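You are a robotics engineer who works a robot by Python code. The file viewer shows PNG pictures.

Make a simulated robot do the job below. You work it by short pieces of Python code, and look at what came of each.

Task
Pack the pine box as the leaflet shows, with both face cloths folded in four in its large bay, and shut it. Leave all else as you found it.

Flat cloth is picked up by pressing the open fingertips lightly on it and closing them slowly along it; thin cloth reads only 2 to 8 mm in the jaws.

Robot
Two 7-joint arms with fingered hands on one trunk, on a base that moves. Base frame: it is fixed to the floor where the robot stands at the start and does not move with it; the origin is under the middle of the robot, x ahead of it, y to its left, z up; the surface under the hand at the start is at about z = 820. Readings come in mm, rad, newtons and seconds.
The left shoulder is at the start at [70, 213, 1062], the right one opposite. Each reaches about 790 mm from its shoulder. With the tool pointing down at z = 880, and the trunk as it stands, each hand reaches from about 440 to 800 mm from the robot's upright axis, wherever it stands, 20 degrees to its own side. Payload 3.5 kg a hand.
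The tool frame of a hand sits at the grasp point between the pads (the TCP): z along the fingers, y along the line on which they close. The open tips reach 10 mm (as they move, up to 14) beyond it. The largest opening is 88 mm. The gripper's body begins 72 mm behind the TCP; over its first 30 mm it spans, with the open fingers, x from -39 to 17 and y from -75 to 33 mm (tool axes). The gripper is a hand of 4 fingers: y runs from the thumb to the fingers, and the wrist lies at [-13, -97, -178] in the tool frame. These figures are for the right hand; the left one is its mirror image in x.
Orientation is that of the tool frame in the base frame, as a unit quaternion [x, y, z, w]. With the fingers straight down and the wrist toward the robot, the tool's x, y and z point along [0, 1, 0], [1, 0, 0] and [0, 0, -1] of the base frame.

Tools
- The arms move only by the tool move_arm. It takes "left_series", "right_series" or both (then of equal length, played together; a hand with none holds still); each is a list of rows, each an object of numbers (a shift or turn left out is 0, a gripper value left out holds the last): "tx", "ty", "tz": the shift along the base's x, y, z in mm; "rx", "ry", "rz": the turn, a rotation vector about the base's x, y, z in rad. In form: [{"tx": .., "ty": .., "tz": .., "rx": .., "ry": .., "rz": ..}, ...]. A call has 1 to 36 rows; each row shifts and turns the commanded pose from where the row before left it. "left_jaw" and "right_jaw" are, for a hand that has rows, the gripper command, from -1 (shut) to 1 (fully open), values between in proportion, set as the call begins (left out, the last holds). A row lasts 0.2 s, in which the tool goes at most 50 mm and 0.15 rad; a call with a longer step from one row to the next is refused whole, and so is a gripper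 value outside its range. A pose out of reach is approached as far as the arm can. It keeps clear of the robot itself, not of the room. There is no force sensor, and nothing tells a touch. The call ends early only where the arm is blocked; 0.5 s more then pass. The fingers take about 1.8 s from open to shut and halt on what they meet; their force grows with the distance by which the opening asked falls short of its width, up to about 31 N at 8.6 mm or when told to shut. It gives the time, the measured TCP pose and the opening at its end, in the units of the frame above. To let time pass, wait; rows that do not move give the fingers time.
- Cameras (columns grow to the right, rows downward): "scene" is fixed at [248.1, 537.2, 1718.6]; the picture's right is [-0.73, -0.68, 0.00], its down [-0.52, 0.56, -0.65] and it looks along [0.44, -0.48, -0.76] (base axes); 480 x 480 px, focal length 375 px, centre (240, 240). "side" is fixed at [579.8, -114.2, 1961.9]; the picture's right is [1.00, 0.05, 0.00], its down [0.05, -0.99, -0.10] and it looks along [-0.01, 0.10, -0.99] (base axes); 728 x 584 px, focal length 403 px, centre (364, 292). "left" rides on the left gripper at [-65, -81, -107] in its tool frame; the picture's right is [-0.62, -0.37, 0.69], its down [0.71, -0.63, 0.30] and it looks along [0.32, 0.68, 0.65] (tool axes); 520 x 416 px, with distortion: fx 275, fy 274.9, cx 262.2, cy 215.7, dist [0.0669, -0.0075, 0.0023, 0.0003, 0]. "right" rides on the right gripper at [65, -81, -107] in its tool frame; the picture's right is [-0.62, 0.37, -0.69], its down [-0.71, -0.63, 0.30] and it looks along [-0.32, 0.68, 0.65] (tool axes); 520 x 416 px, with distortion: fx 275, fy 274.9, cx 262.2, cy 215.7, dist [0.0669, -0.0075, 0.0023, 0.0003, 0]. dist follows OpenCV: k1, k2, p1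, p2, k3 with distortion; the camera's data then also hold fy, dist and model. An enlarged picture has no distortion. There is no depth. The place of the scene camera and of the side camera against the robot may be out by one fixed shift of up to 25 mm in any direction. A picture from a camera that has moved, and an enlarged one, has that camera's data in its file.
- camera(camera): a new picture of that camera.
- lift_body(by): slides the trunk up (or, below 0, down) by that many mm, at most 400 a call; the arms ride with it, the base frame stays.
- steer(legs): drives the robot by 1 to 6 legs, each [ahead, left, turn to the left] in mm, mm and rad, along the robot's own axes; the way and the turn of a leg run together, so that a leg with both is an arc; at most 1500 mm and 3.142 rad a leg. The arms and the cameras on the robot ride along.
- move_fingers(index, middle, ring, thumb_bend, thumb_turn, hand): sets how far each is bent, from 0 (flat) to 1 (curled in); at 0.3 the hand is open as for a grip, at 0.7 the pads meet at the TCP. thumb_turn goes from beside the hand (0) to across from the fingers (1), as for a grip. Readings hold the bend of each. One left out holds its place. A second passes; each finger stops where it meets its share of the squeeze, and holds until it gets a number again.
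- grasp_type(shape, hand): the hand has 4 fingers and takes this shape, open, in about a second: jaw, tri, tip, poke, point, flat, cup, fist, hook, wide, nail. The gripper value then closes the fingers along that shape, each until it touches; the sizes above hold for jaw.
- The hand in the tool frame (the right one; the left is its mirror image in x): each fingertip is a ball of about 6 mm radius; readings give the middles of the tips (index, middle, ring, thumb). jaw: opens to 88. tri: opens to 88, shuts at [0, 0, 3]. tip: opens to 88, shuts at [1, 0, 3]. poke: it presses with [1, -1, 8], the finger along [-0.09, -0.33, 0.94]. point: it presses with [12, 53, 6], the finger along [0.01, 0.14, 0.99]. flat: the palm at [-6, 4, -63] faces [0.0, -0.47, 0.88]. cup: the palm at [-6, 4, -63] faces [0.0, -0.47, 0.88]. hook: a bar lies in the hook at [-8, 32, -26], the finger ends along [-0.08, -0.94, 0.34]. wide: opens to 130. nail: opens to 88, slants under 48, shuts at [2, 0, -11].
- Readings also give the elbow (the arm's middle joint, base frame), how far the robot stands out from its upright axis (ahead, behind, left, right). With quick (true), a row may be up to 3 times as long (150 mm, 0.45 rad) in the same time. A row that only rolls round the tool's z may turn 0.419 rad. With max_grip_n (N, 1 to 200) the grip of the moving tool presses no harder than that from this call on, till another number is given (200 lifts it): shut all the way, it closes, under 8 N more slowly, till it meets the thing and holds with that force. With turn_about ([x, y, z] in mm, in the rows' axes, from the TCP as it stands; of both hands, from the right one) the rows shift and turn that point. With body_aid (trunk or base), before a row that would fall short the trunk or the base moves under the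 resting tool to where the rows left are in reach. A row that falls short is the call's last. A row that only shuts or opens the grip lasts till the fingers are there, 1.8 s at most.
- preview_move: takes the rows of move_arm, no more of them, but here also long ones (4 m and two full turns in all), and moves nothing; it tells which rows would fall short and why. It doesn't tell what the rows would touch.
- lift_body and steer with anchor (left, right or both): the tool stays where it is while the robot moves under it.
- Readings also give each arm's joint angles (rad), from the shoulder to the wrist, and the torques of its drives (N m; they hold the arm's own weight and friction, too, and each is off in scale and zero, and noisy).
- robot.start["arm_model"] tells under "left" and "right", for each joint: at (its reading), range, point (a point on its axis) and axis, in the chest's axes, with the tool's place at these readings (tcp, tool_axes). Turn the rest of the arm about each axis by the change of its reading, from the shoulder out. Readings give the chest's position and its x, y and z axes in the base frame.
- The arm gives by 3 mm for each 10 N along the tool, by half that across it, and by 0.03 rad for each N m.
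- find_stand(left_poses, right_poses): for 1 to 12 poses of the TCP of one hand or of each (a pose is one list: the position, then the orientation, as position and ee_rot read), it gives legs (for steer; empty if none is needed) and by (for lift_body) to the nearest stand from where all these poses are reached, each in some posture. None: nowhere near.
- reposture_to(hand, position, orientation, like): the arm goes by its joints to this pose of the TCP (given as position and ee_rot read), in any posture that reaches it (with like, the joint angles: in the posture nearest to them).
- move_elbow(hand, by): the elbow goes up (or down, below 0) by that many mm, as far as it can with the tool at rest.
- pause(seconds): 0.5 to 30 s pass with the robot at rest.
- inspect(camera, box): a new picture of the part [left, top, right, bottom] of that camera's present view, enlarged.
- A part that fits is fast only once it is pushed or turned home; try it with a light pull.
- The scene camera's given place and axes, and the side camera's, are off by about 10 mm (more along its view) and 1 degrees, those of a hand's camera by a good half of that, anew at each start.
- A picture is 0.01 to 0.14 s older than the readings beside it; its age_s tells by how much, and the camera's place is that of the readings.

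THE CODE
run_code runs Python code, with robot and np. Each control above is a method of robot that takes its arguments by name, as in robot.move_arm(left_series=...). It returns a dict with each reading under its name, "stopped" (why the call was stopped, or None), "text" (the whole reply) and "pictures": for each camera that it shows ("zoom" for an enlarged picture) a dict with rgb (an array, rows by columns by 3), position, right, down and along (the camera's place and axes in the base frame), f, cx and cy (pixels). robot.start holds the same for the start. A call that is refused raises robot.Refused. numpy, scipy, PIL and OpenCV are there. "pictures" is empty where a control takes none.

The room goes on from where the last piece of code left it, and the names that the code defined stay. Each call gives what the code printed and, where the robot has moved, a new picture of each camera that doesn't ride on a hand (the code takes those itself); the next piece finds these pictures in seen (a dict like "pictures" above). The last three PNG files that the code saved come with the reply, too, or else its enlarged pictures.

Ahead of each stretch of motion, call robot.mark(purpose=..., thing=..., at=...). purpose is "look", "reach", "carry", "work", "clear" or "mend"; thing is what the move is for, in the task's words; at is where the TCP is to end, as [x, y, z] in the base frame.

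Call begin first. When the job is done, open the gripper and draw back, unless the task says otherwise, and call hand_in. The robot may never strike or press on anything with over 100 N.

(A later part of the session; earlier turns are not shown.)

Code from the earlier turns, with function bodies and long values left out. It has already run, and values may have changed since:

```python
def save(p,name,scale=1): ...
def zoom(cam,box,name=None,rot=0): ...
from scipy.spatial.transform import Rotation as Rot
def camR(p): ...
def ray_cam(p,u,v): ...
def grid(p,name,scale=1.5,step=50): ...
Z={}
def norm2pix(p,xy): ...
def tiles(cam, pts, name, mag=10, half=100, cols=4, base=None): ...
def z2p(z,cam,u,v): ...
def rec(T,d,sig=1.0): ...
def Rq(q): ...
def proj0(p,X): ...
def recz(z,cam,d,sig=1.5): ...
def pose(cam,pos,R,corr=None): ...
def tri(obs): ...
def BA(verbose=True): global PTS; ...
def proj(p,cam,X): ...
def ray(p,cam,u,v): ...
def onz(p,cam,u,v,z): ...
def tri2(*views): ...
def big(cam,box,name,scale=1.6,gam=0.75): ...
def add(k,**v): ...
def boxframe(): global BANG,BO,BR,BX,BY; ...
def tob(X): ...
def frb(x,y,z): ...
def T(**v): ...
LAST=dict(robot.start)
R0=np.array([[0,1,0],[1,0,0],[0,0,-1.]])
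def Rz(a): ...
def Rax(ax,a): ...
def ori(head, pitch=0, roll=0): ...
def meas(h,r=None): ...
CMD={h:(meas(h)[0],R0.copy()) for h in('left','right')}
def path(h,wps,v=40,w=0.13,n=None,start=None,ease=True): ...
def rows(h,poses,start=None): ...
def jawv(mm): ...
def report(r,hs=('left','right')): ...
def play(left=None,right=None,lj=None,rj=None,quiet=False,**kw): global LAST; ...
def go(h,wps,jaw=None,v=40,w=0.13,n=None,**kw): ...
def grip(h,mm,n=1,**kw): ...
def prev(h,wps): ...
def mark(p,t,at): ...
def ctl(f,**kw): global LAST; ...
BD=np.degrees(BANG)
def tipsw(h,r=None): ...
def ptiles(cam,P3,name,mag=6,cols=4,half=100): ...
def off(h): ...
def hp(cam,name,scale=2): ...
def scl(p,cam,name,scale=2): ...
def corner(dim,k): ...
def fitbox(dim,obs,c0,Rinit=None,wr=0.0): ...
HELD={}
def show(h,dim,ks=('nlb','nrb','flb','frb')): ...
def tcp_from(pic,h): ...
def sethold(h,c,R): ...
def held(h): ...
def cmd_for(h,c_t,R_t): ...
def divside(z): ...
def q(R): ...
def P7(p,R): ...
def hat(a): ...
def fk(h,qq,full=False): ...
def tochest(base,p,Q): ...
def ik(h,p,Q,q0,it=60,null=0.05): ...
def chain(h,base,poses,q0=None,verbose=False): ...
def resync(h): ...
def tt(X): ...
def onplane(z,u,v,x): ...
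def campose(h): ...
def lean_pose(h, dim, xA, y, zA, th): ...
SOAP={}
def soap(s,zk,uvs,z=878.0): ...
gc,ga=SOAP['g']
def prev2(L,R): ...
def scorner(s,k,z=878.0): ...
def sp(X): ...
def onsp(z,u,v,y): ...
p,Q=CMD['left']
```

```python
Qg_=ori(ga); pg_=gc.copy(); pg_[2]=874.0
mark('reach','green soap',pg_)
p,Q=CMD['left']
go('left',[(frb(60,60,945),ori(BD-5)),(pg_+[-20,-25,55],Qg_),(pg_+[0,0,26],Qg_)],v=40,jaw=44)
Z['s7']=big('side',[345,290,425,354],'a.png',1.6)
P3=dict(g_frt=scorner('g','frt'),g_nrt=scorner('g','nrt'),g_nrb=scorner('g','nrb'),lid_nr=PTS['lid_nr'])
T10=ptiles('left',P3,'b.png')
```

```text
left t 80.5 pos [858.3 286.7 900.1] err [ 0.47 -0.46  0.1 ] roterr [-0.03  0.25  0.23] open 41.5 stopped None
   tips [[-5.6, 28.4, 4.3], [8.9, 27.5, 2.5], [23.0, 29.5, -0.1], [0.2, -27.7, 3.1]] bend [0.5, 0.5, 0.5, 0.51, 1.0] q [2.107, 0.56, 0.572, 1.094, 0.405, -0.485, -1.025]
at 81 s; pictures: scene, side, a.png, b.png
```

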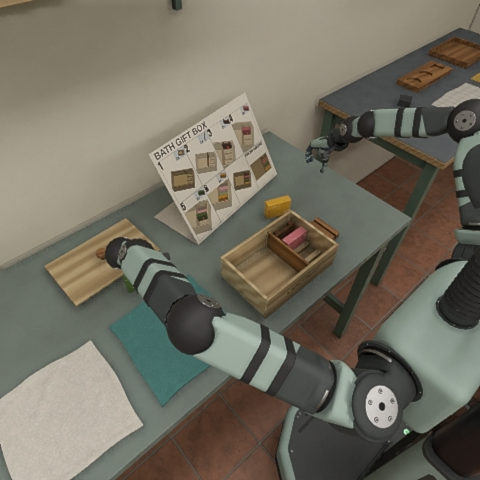

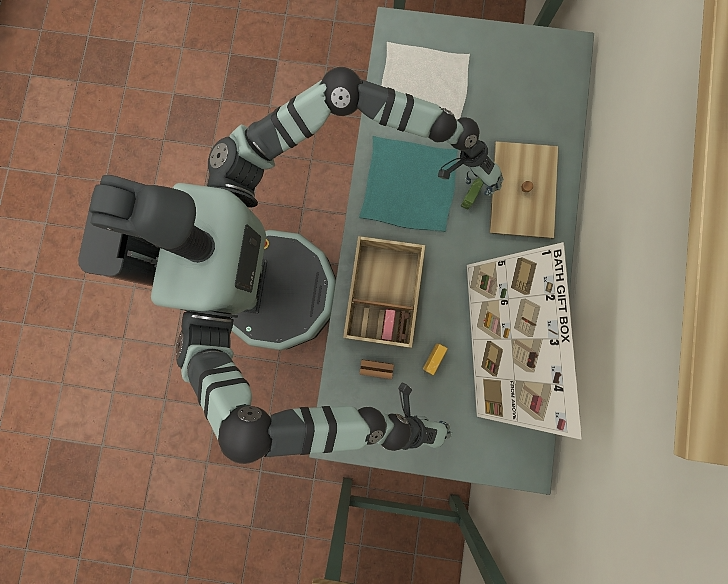

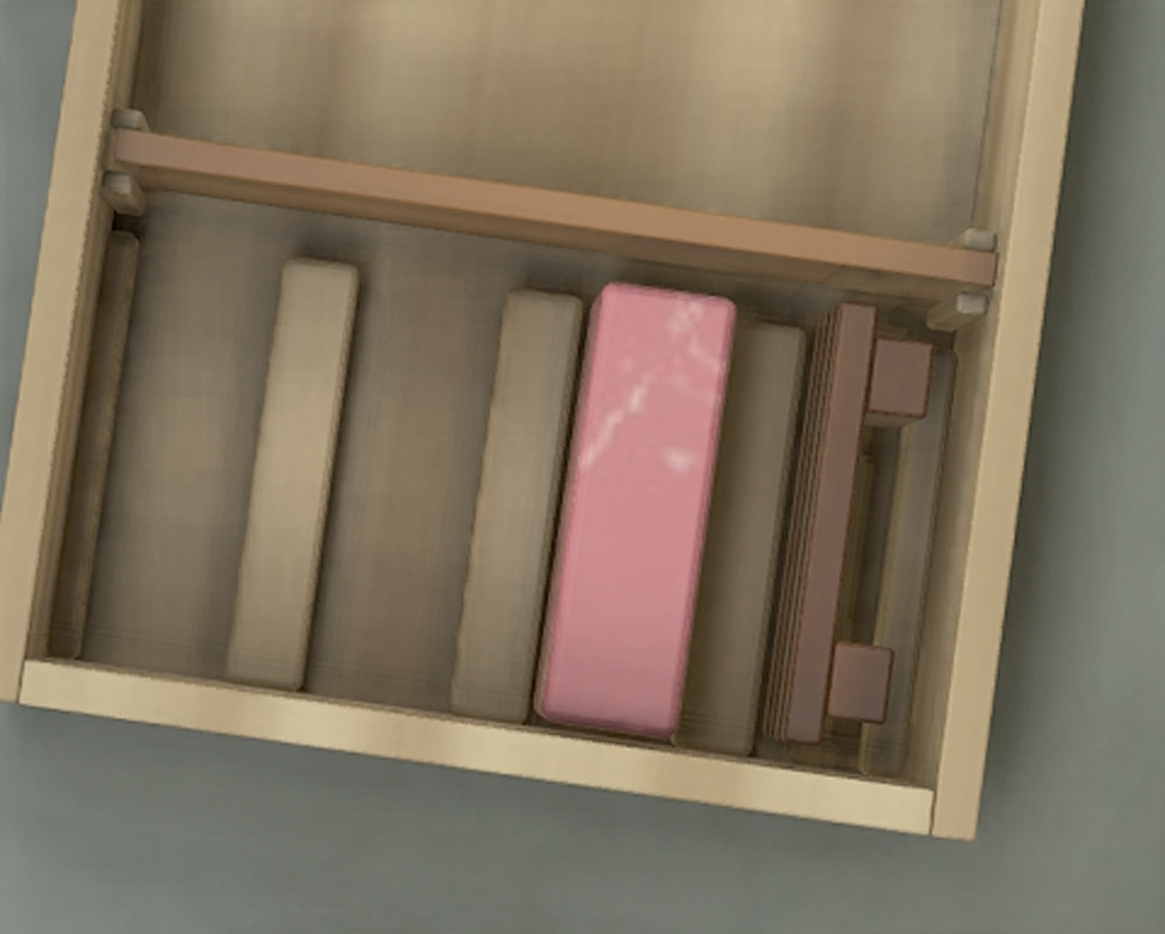

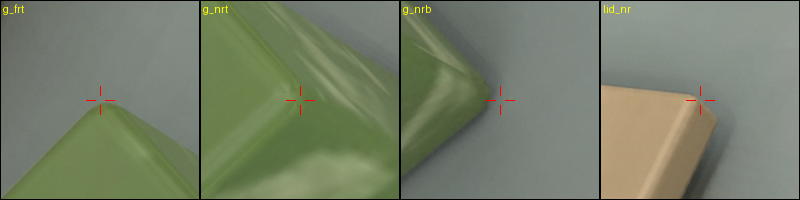

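```python
for n,uvs in dict(rib4_far=[(140,240),(82,655)],rib3_near=[(283,265),(227,680)],rib3_far=[(360,270),(304,688)],rib2_near=[(505,297),(450,712)],rib2_far=[(583,303),(527,720)]).items(): print(n,[tob(onz(Z['s7'],'side',*uv,842.5)).round(1).tolist() for uv in uvs])
print('pink',[tob(onz(Z['s7'],'side',*uv,887)).round(1).tolist() for uv in((601,281),(738,298),(679,740),(541,722))])
go('left',[(pg_-[0.3,0,0.3],Qg_)],v=14,jaw=34)
r=ctl('move_fingers',hand='left',index=0.615,middle=0.607,ring=0.61,thumb_bend=0.612); report(r,['left'])
Z['l8']=big('left',[215,175,395,340],'a.png',1.5)
```

```text
rib4_far [[-75.1, -47.6, 842.5], [-74.6, -127.2, 842.5]]
rib3_near [[-47.3, -48.4, 842.5], [-46.6, -127.9, 842.5]]
rib3_far [[-32.7, -47.3, 842.5], [-31.9, -127.3, 842.5]]
rib2_near [[-4.5, -48.4, 842.5], [-3.9, -127.8, 842.5]]
rib2_far [[10.3, -47.5, 842.5], [10.7, -127.2, 842.5]]
pink [[11.8, -45.5, 887.0], [37.0, -45.0, 887.0], [37.3, -126.2, 887.0], [12.0, -126.5, 887.0]]
left t 81.5 pos [856.6 285.9 873.5] err [-0.93 -1.26 -0.2 ] roterr [-0.03  0.25  0.23] open 33.1 stopped None
   tips [[-5.1, 23.4, 3.8], [9.4, 23.0, 2.8], [23.1, 24.3, -0.2], [-0.2, -24.0, 2.6]] bend [0.55, 0.55, 0.54, 0.56, 1.0] q [2.065, 0.572, 0.572, 1.117, 0.37, -0.436, -1.023]
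left t 82.6 pos [856.7 285.9 873.8] err [-0.83 -1.26  0.1 ] roterr [-0.03  0.25  0.07] open 19.1 stopped None
   tips [[-4.6, 15.8, 3.3], [9.4, 17.9, 4.2], [22.4, 15.9, 0.5], [-1.5, -17.9, 1.6]] bend [0.61, 0.6, 0.61, 0.6, 1.0] q [2.065, 0.572, 0.572, 1.119, 0.37, -0.436, -1.025]
at 83 s; pictures: scene, side, a.png
```

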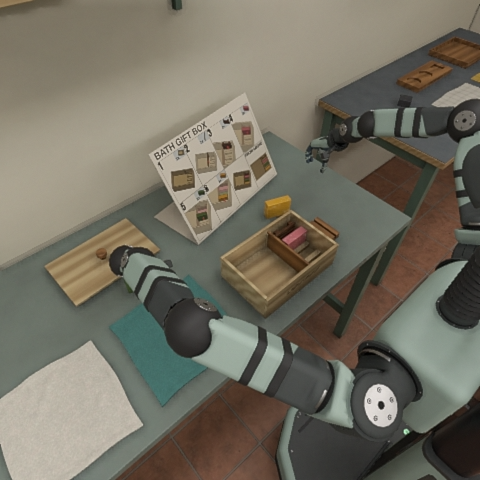

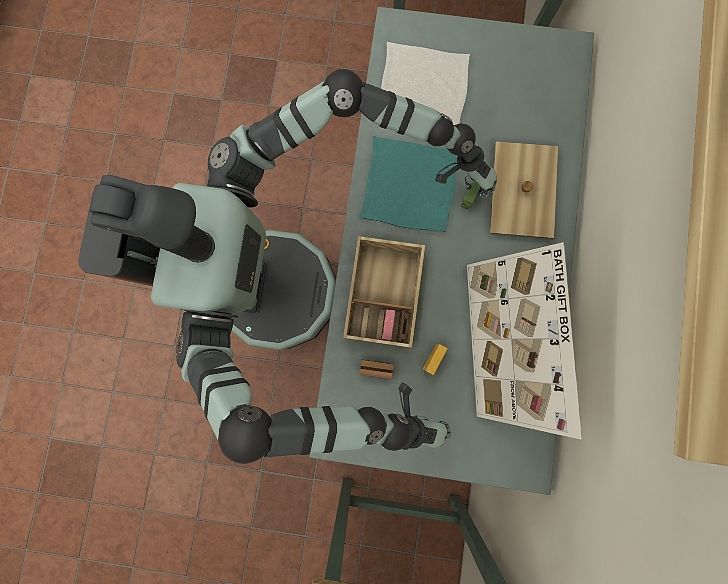

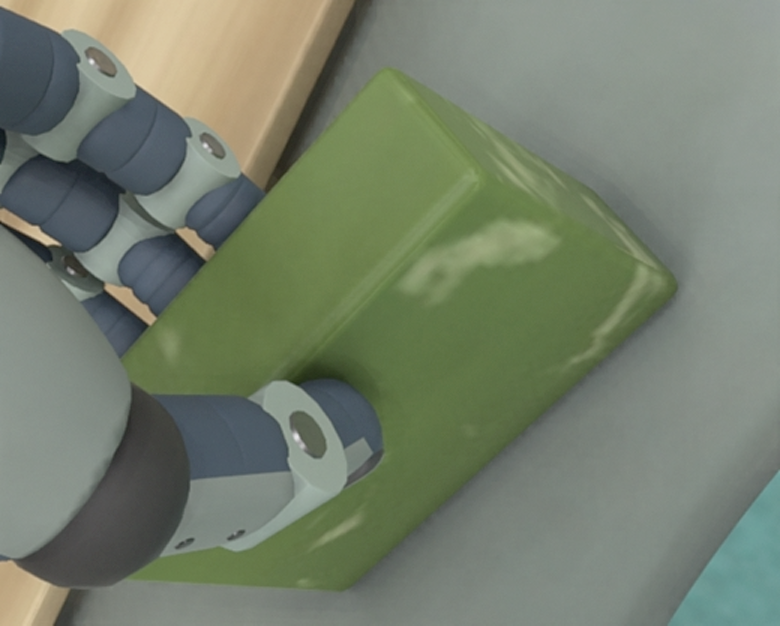

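```python
DP_=(25.1,80.3,58.3)
HELD['left']=(HELD['left'][0],Rax([1,0,0],1.0)@HELD['left'][1])
c_,R_=held('left'); print(np.degrees(Rot.from_matrix(Rz(ga).T@R_).as_rotvec()))
p,Q=CMD['left']
mark('carry','green soap',frb(-22,-84,885))
h1=lean_pose('left',DP_,-29,-82,917,0); h2=lean_pose('left',DP_,-30.3,-84,895,2); h3=lean_pose('left',DP_,-30.3,-84,848,4)
a=path('left',[(p+[-5,0,25],Q),(p+[-60,-60,88],ori(ga+5)),(frb(40,60,978),ori(-10)),(h1[0]+[5,25,5],h1[1]),h1],v=40)
b=path('left',[h2,h3],v=20,start=h1)
play(left=a+b)
Z['l8']=big('left',[215,145,455,345],'a.png',1.8)
Z['s7']=big('side',[345,290,425,354],'c.png',1.3)
Z['c5']=big('scene',[265,205,335,275],'b.png',1.6)
```

```text
[ 0.22 -0.18  1.8 ]
left t 86.9 pos [590.2 -95.9 904.5] err [-1.84 -0.65  1.24] roterr [-0.01 -0.08  0.02] open 18.9 stopped None
   tips [[-4.6, 15.8, 3.3], [9.4, 17.9, 4.2], [22.4, 15.6, 0.8], [-1.2, -16.4, 1.8]] bend [0.61, 0.6, 0.61, 0.6, 1.0] q [2.339, -0.262, 1.189, 1.817, 1.155, 0.058, 0.464]
at 87 s; pictures: scene, side, a.png, c.png, b.png
```

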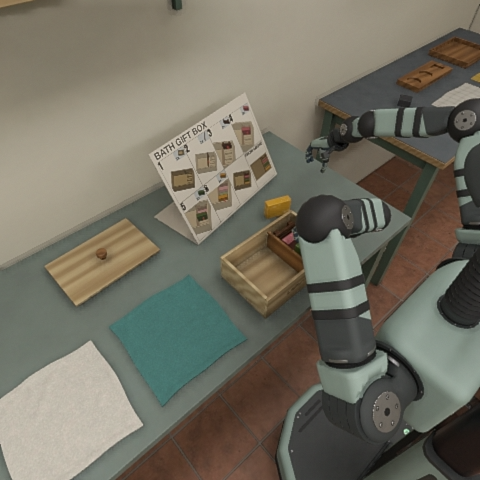

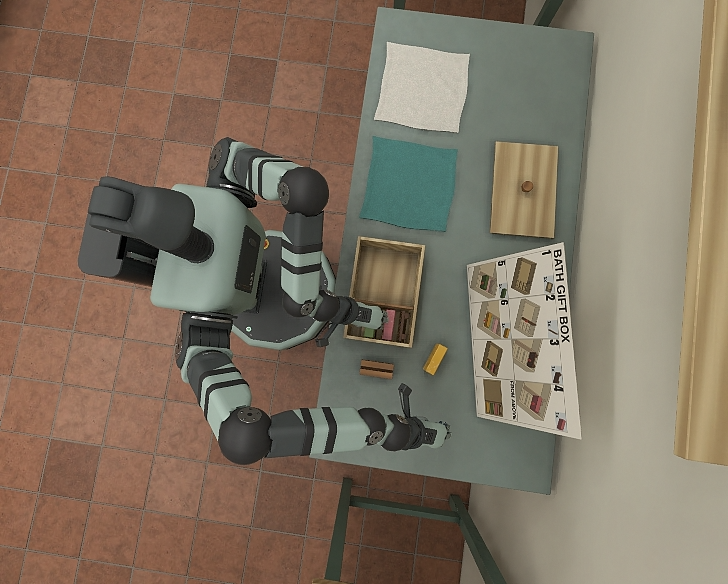

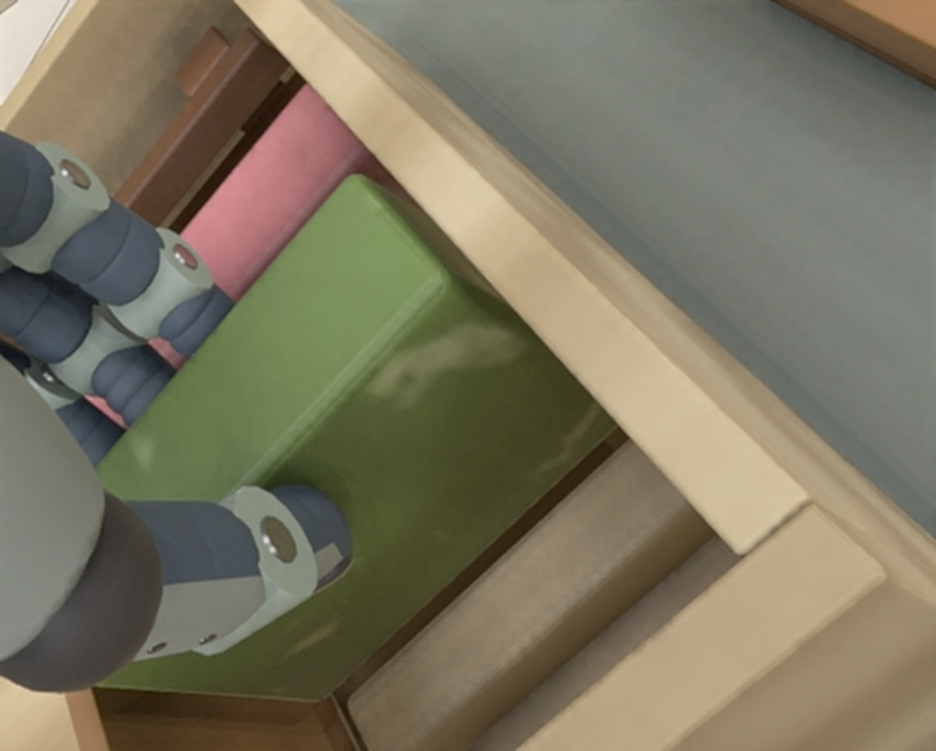

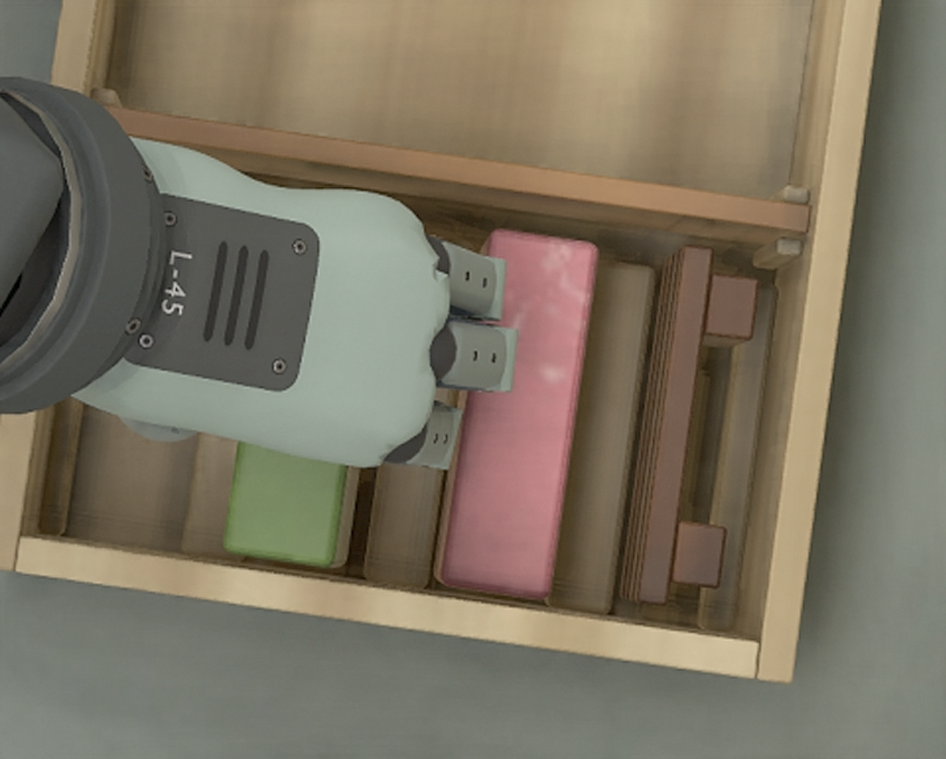

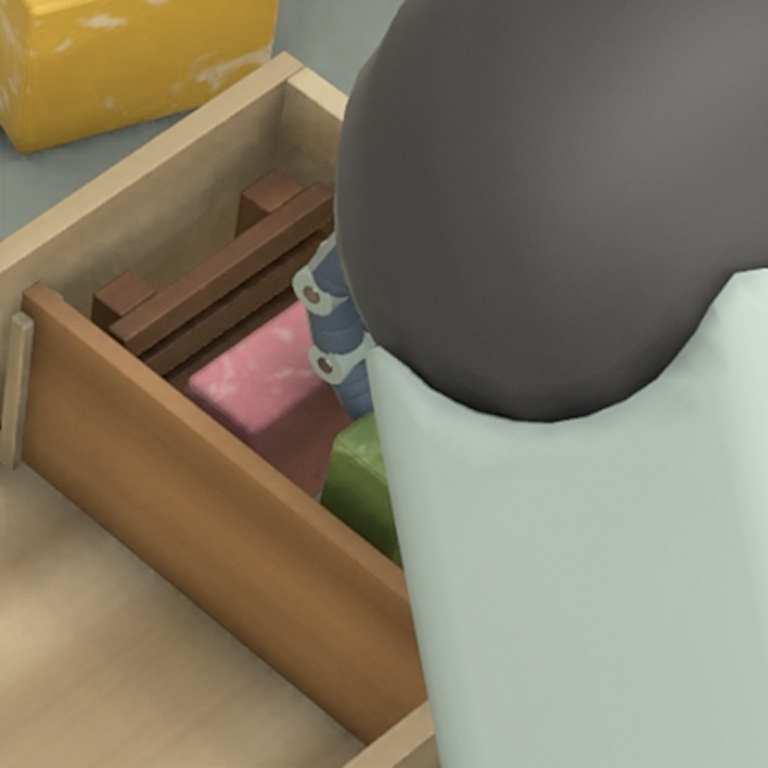

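```python
print(tob(T(s7=(223,553),l8=(446,275))[0]),tob(T(s7=(335,569),l8=(358,170))[0]))
rb=[tob(onz(Z['l8'],'left',*uv,843)) for uv in((343,706),(631,440))]; print(rb)
for zz in(846,848,850): print(zz,tob(onz(Z['l8'],'left',322,704,zz)),tob(onz(Z['l8'],'left',618,426,zz)))
print('B',tob(onz(Z['s7'],'side',349,560,850)))
c,R=fitbox(DP_,dict(l8=dict(frt=(358,170),nrt=(446,275),nlb=(322,704)),s7=dict(nrt=(223,553),frt=(335,569)),c5=dict(flt=(335,437))),held('left')[0]); print([(k,tob(c+R@corner(DP_,k)).round(1).tolist()) for k in('nlb','nrb','flb','frb')])
```

```text
[ -36.78 -125.54  909.07] [ -11.93 -125.43  907.35]
[array([-31.93, -46.35, 843.  ]), array([ -31.87, -116.48,  843.  ])]
846 [-30.56 -44.42 846.  ] [ -30.27 -116.98  846.  ]
848 [-31.65 -45.71 848.  ] [ -31.37 -117.34  848.  ]
850 [-32.73 -47.   850.  ] [ -32.46 -117.7   850.  ]
B [  -8.39 -124.11  850.  ]
centre [592.58 -96.66 878.5 ] box [-21.95 -85.69 878.5 ] rot(box axes,deg) [-0.45 -5.27  0.45] res [0.82 1.   0.22 0.14 0.23 0.16]
[('nlb', [-32.1, -45.9, 848.0]), ('nrb', [-31.5, -126.2, 848.7]), ('flb', [-7.1, -45.7, 850.3]), ('frb', [-6.5, -125.9, 851.0])]
at 87 s; pictures: none, as the robot has not moved
```

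```python
p,Q=CMD['left']; p1=p+BX*2.4+BY*1.0
play(left=[(p1-[0,0,1],Q),(p1-[0,0,3],Q),(p1-[0,0,6],Q),(p1-[0,0,9],Q)])
Z['l8']=big('left',[215,145,455,345],'a.png',1.8)
Z['s7']=big('side',[345,290,425,354],'c.png',1.3)
print(LAST['left_joint torques'])
```

```text
left t 88.7 pos [594.3 -95.2 895.8] err [-0.21 -0.74  1.54] roterr [-0.01 -0.08  0.02] open 18.9 stopped None
   tips [[-4.6, 15.8, 3.3], [9.4, 17.9, 4.2], [22.4, 15.6, 0.8], [-1.2, -16.4, 1.8]] bend [0.61, 0.6, 0.61, 0.6, 1.0] q [2.321, -0.265, 1.168, 1.817, 1.141, 0.077, 0.466]
[11.24, 6.17, 4.23, -3.35, 0.49, 0.78, 0.05]
at 89 s; pictures: scene, side, a.png, c.png
```

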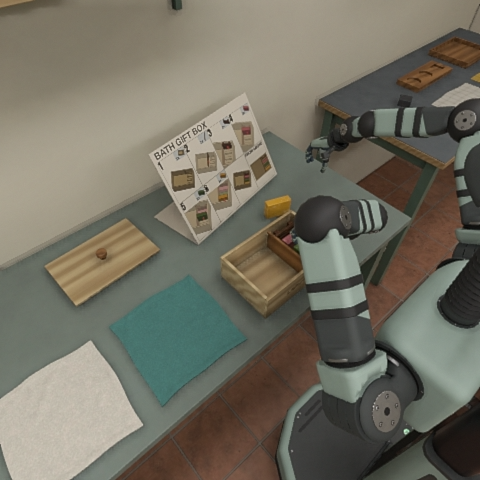

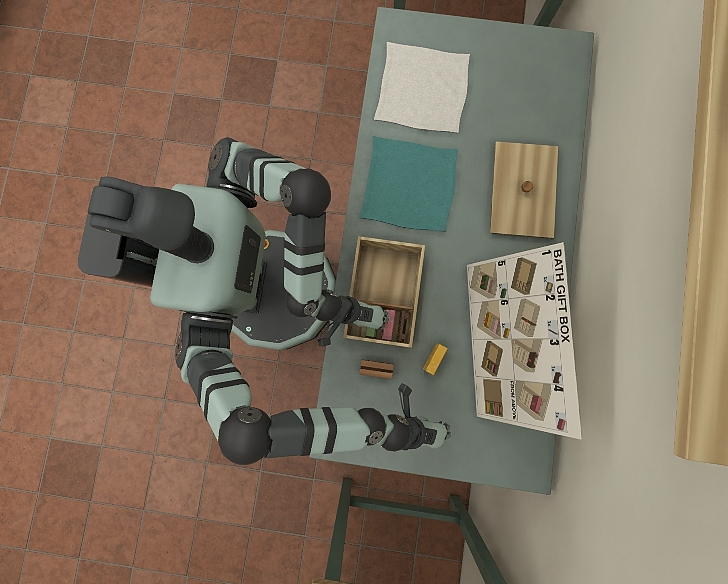

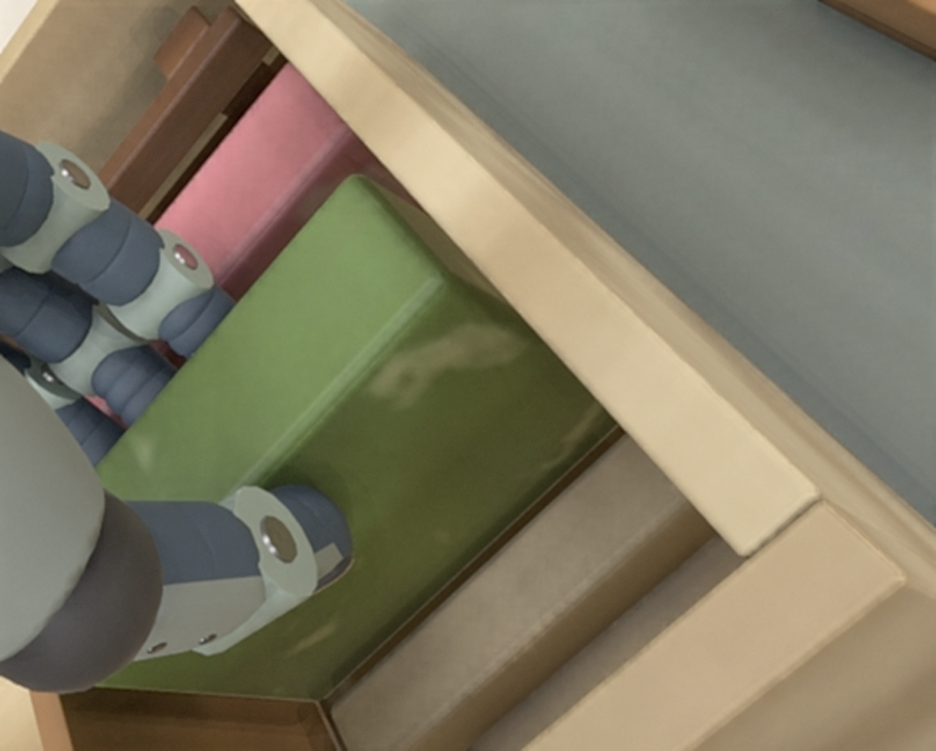

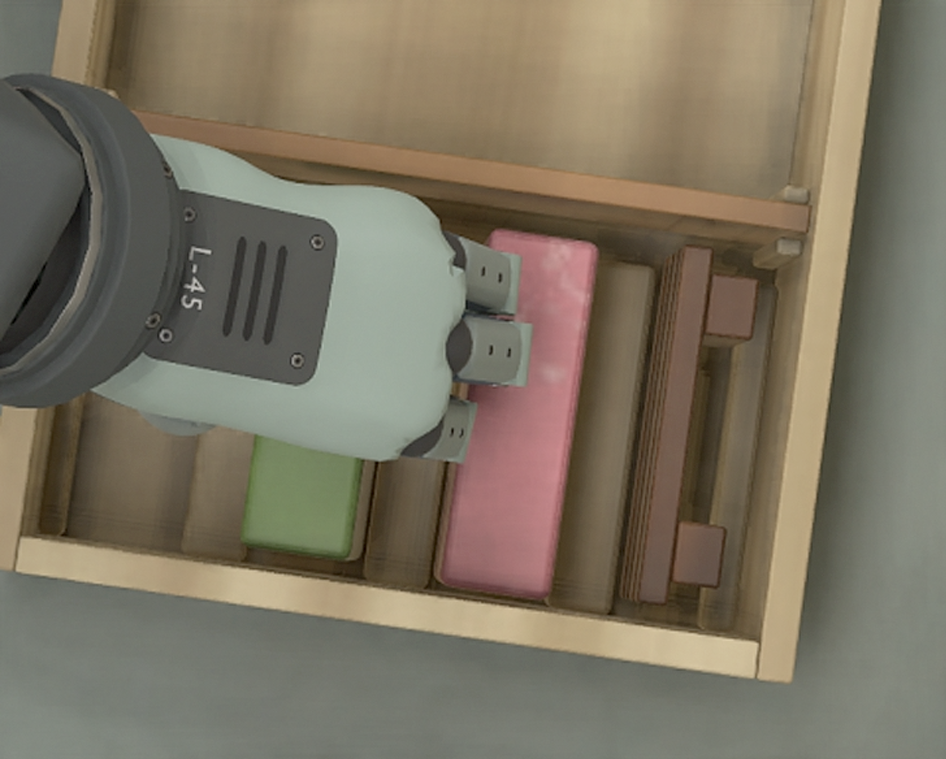

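```python
p,Q=CMD['left']; p1=p-BX*0.5
play(left=[(p1-[0,0,3],Q),(p1-[0,0,6],Q),(p1-[0,0,9],Q)])
print(LAST['left_joint torques'])
p,Q=CMD['left']
mark('clear','green soap',p+[0,0,50])
r=ctl('move_fingers',hand='left',index=0.59,middle=0.595,ring=0.595,thumb_bend=0.54)
go('left',[(p+[0,0,8],Q),(p+[-1,3,52],Q)],v=18)
Z['l8']=big('left',[215,145,455,345],'a.png',1.5)
Z['s1']=big('side',[335,335,456,452],'b.png',1.2)
```

```text
left t 89.7 pos [593.6 -93.2 886.5] err [-0.41  1.22  1.24] roterr [-0.01 -0.08  0.02] open 18.9 stopped None
   tips [[-4.6, 15.8, 3.3], [9.4, 17.9, 4.2], [22.4, 15.6, 0.8], [-1.2, -16.4, 1.8]] bend [0.61, 0.6, 0.61, 0.6, 1.0] q [2.304, -0.274, 1.154, 1.826, 1.136, 0.099, 0.483]
[10.49, 5.34, 3.97, -3.39, 0.51, 0.78, 0.05]
left t 92.0 pos [590.  -91.4 938.9] err [-3.01  0.02  1.64] roterr [-0.01 -0.08  0.02] open 27.7 stopped None
   tips [[-5.2, 17.5, 4.4], [9.0, 18.7, 3.6], [23.3, 17.8, 0.8], [1.0, -24.6, 1.7]] bend [0.59, 0.59, 0.59, 0.56, 1.0] q [2.412, -0.209, 1.227, 1.817, 1.162, -0.019, 0.419]
at 92 s; pictures: scene, side, a.png, b.png
```

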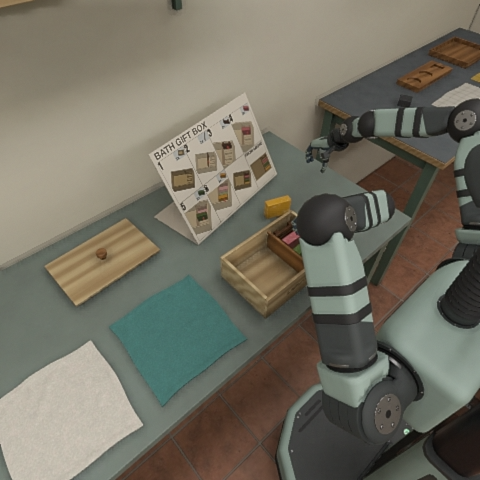

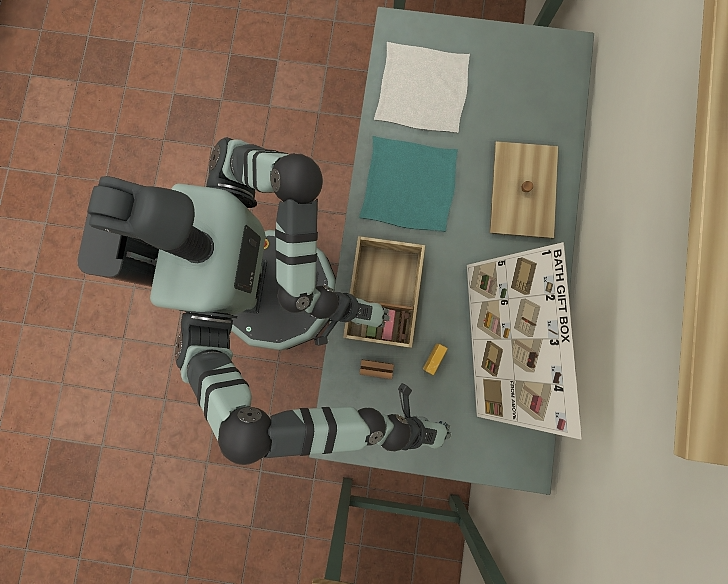

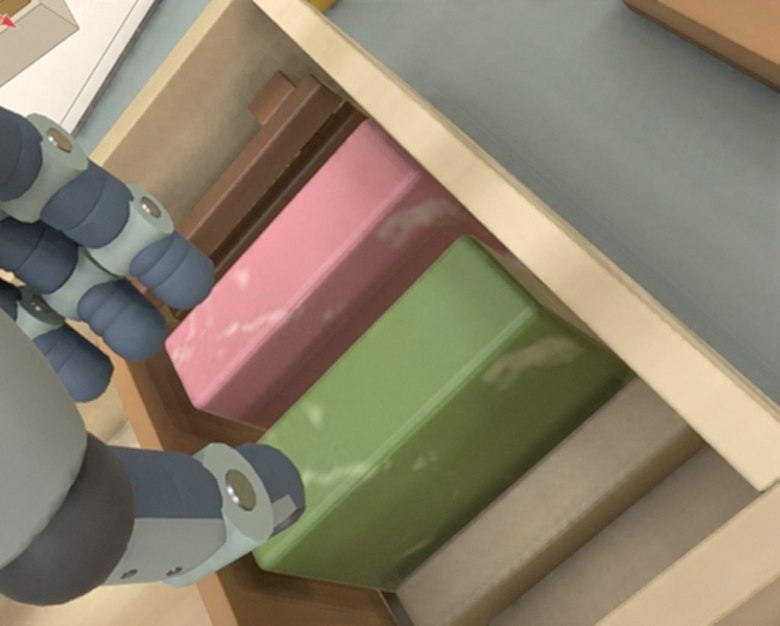

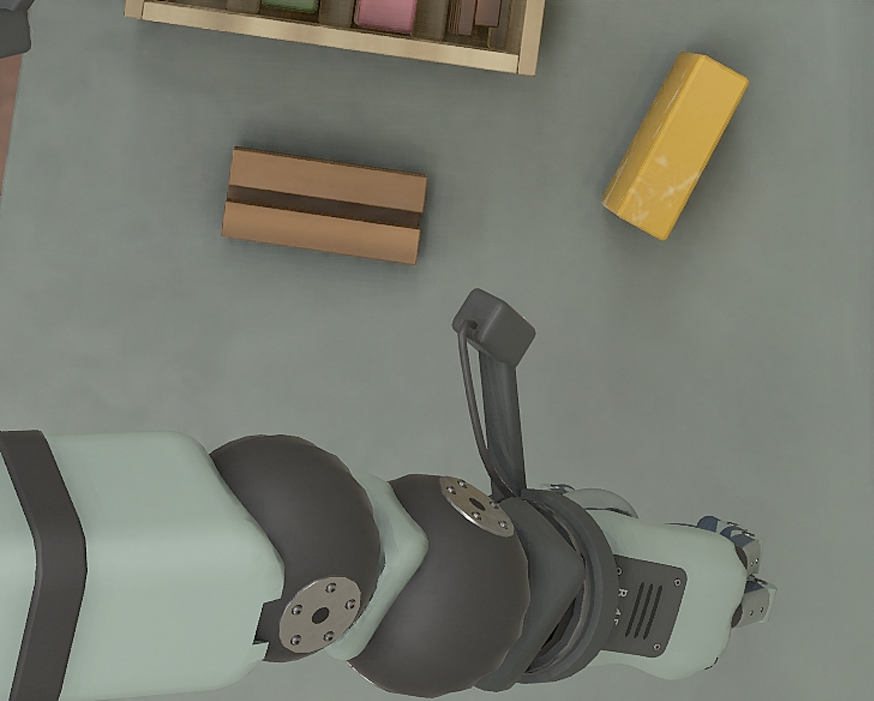

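```python
yc,ya=SOAP['y']; Qy=ori(ya); py=yc+2*Qy[:,0]; py[2]=875.0
TE=[PTS[k] for k in('te_nl','te_fl','te_fr','te_nr')]; tc=np.mean(TE,0); e=TE[0]+TE[1]-TE[2]-TE[3]; ta=np.degrees(np.arctan2(-e[0],e[1])); print(tc,ta)
oR=np.array([1.3,0.8,-1.0])
mark('reach','yellow soap',py)
Lp_=path('left',[(frb(0,40,950),ori(BD-3)),(np.r_[tc[:2],930]+Rz(ta)@[0,95,0],ori(ta-10))],v=42)
Rp_=path('right',[(py-oR+[0,-25,55],Qy),(py-oR+[0,0,27],Qy)],v=26)
Rp_=[CMD['right']]*(len(Lp_)-len(Rp_))+Rp_
play(left=Lp_,right=Rp_,lj=60,rj=42)
P3=dict(flt=scorner('y','flt'),nlt=scorner('y','nlt'),nlb=scorner('y','nlb'))
T10=ptiles('right',P3,'b.png',cols=3)
Z['s7']=big('side',[340,290,420,354],'a.png',1.4)
```

```text
[677.29 314.99 823.77] -5.788496684084733
left t 95.8 pos [685.7 411.  930.2] err [-1.17  1.5   0.2 ] roterr [-0.25 -0.05  0.1 ] open 59.2 stopped None
   tips [[-4.5, 35.6, 4.3], [9.1, 36.2, 3.6], [23.0, 35.6, 0.1], [-0.5, -36.7, 1.8]] bend [0.43, 0.43, 0.43, 0.44, 0.99] q [2.67, 1.323, 0.667, 1.782, 1.054, -0.12, -1.307]
right t 95.8 pos [ 770.5 -182.2  901.8] err [ 0.34  1.24 -1.2 ] roterr [-0.41  0.01 -0.04] open 42.1 stopped None
   tips [[6.3, 26.6, 2.5], [-6.8, 26.7, 3.1], [-21.2, -6.8, -46.5], [0.0, -27.1, 2.0]] bend [0.51, 0.51, 0.95, 0.5, 1.0] q [2.335, 0.045, 0.401, 1.518, 0.63, -0.175, 0.176]
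at 96 s; pictures: scene, side, b.png, a.png
```

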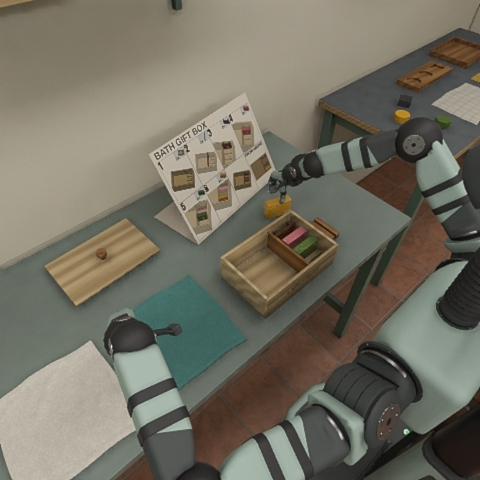

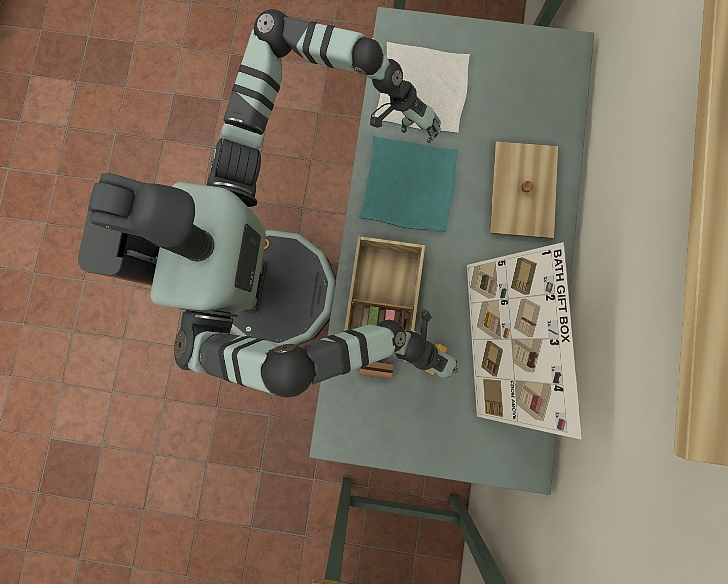

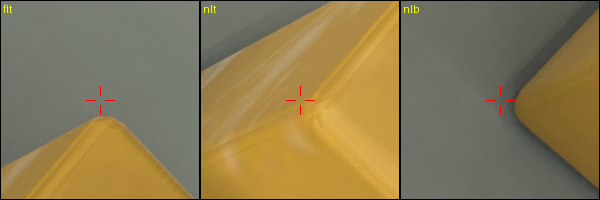

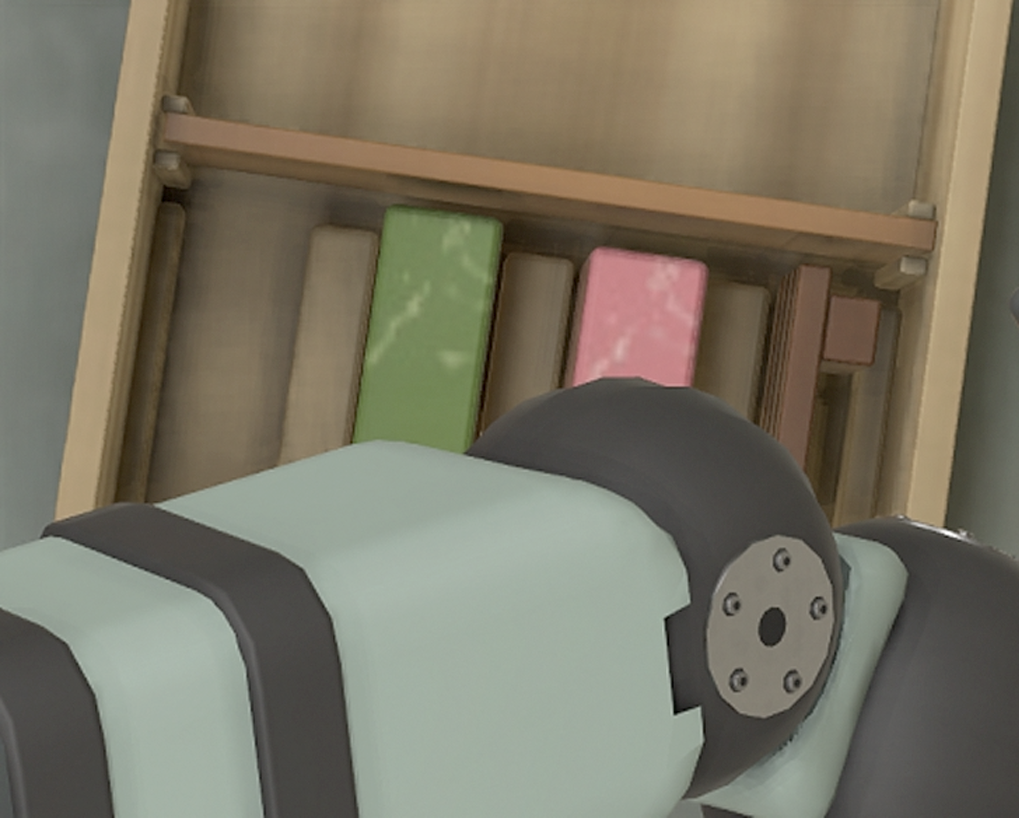

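```python
print('green',tob(onz(Z['s7'],'side',384,204,887)),tob(onz(Z['s7'],'side',504,218,887)))
go('right',[(py-oR+[0,0,-0.3],Qy)],v=14,jaw=34)
r=ctl('move_fingers',hand='right',index=0.617,middle=0.607,thumb_bend=0.612); report(r,['right'])
Z['r8']=big('right',[125,175,325,345],'a.png',1.8)
Qn=BR@Rax([0,1,0],8)@R0
prev('right',[(py+[0,0,95],Qy),(frb(-50,-84,972),ori(BD)),(frb(-54,-84,910),Qn),(frb(-53,-84,893),Qn),(frb(-50,-84,950),Qn)])
```

```text
green [-32.05 -42.92 887.  ] [ -6.74 -42.26 887.  ]
right t 96.8 pos [ 770.9 -183.1  874.7] err [ 0.74  0.34 -1.  ] roterr [-0.67 -0.02 -0.04] open 33.1 stopped None
   tips [[6.5, 22.8, 3.7], [-6.7, 22.6, 3.0], [-21.2, -6.8, -46.5], [-0.3, -23.4, 1.8]] bend [0.54, 0.55, 0.95, 0.54, 1.0] q [2.281, 0.045, 0.391, 1.527, 0.614, -0.115, 0.195]
right t 98.1 pos [ 771.  -183.1  874.5] err [ 0.84  0.34 -1.2 ] roterr [-0.41  0.01 -0.04] open 18.9 stopped None
   tips [[5.7, 15.8, 2.9], [-10.0, 17.3, 2.7], [-21.2, -6.8, -46.5], [0.2, -16.8, 2.9]] bend [0.61, 0.6, 0.95, 0.6, 1.0] q [2.281, 0.045, 0.391, 1.527, 0.614, -0.115, 0.194]
every row is in reach
right fingertips at the last pose, as now bent (base frame): [[581.0, -87.0, 944.0], [581.0, -103.0, 944.0], [564.0, -113.0, 995.0], [548.0, -90.0, 948.0]]
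at 98 s; pictures: scene, side, a.png
```

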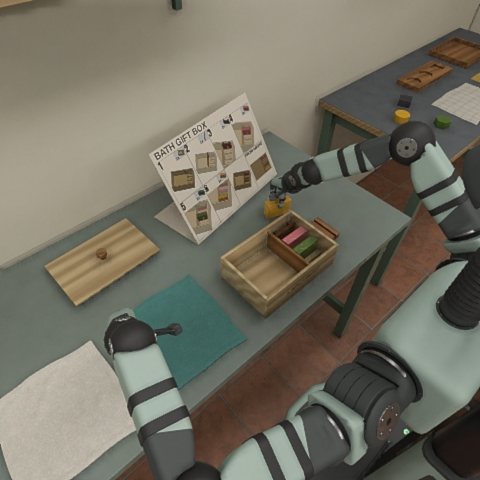

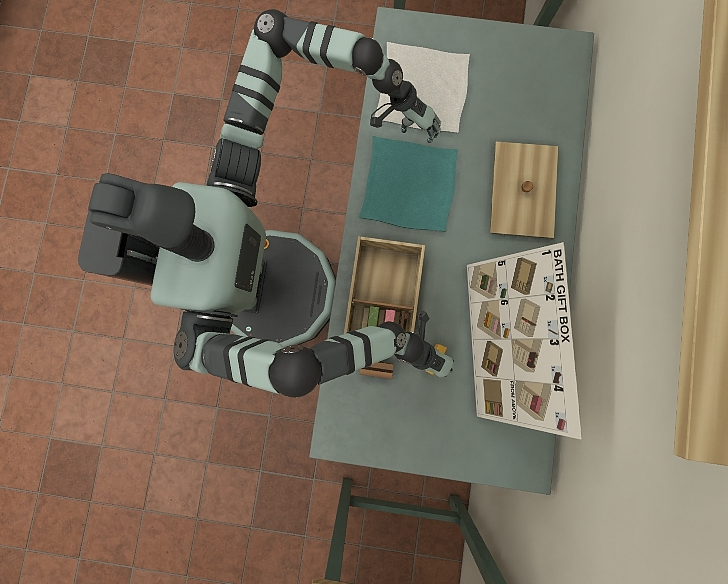

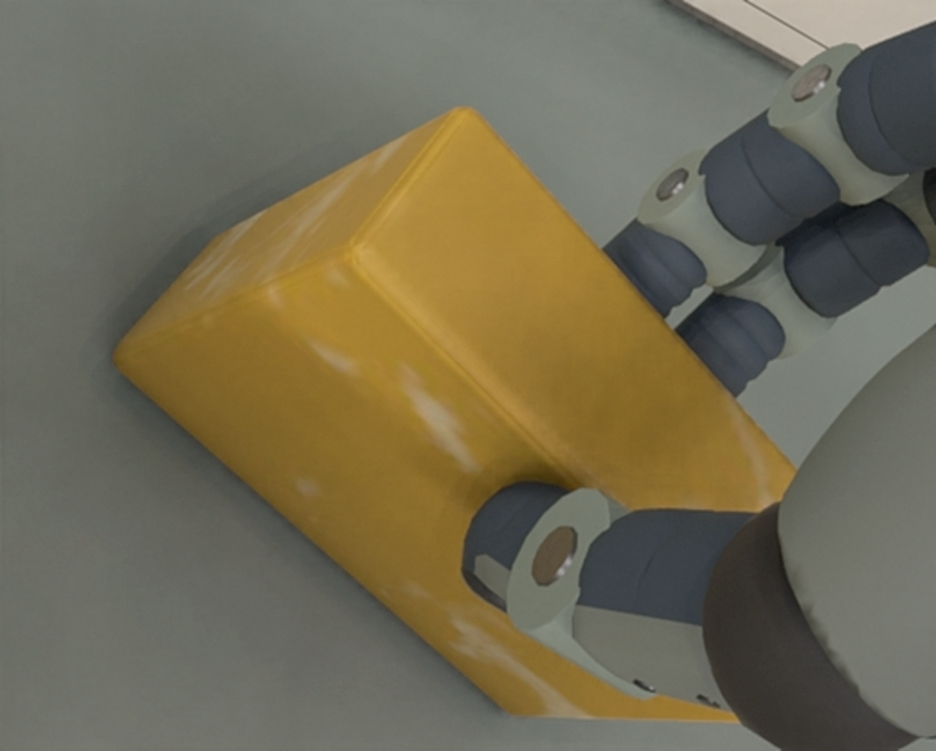

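```python
p,Q=CMD['right']
mark('carry','yellow soap',frb(-55,-84,895))
go('right',[(p+[0,0,30],Q),(p+[-25,12,92],ori(ya+5)),(frb(-25,-85,976),ori(BD-2)),(frb(-54,-83,969),BR@Rax([0,1,0],6)@R0)],v=36)
Z['r8']=big('right',[125,175,325,345],'a.png',1.8)
Z['s7']=big('side',[335,290,415,354],'c.png',1.3)
Z['c5']=big('scene',[275,195,355,275],'b.png',1.7)
```

```text
right t 100.5 pos [563.5 -89.  966.2] err [ 2.63  2.31 -2.8 ] roterr [-0.11 -0.15 -0.32] open 18.8 stopped None
   tips [[6.2, 16.2, 4.7], [-10.0, 17.3, 2.7], [-21.2, -6.8, -46.5], [0.2, -16.8, 2.9]] bend [0.6, 0.6, 0.95, 0.61, 1.0] q [2.791, 0.298, 0.829, 2.292, 0.794, -0.19, 0.255]
at 100 s; pictures: scene, side, a.png, c.png, b.png
```

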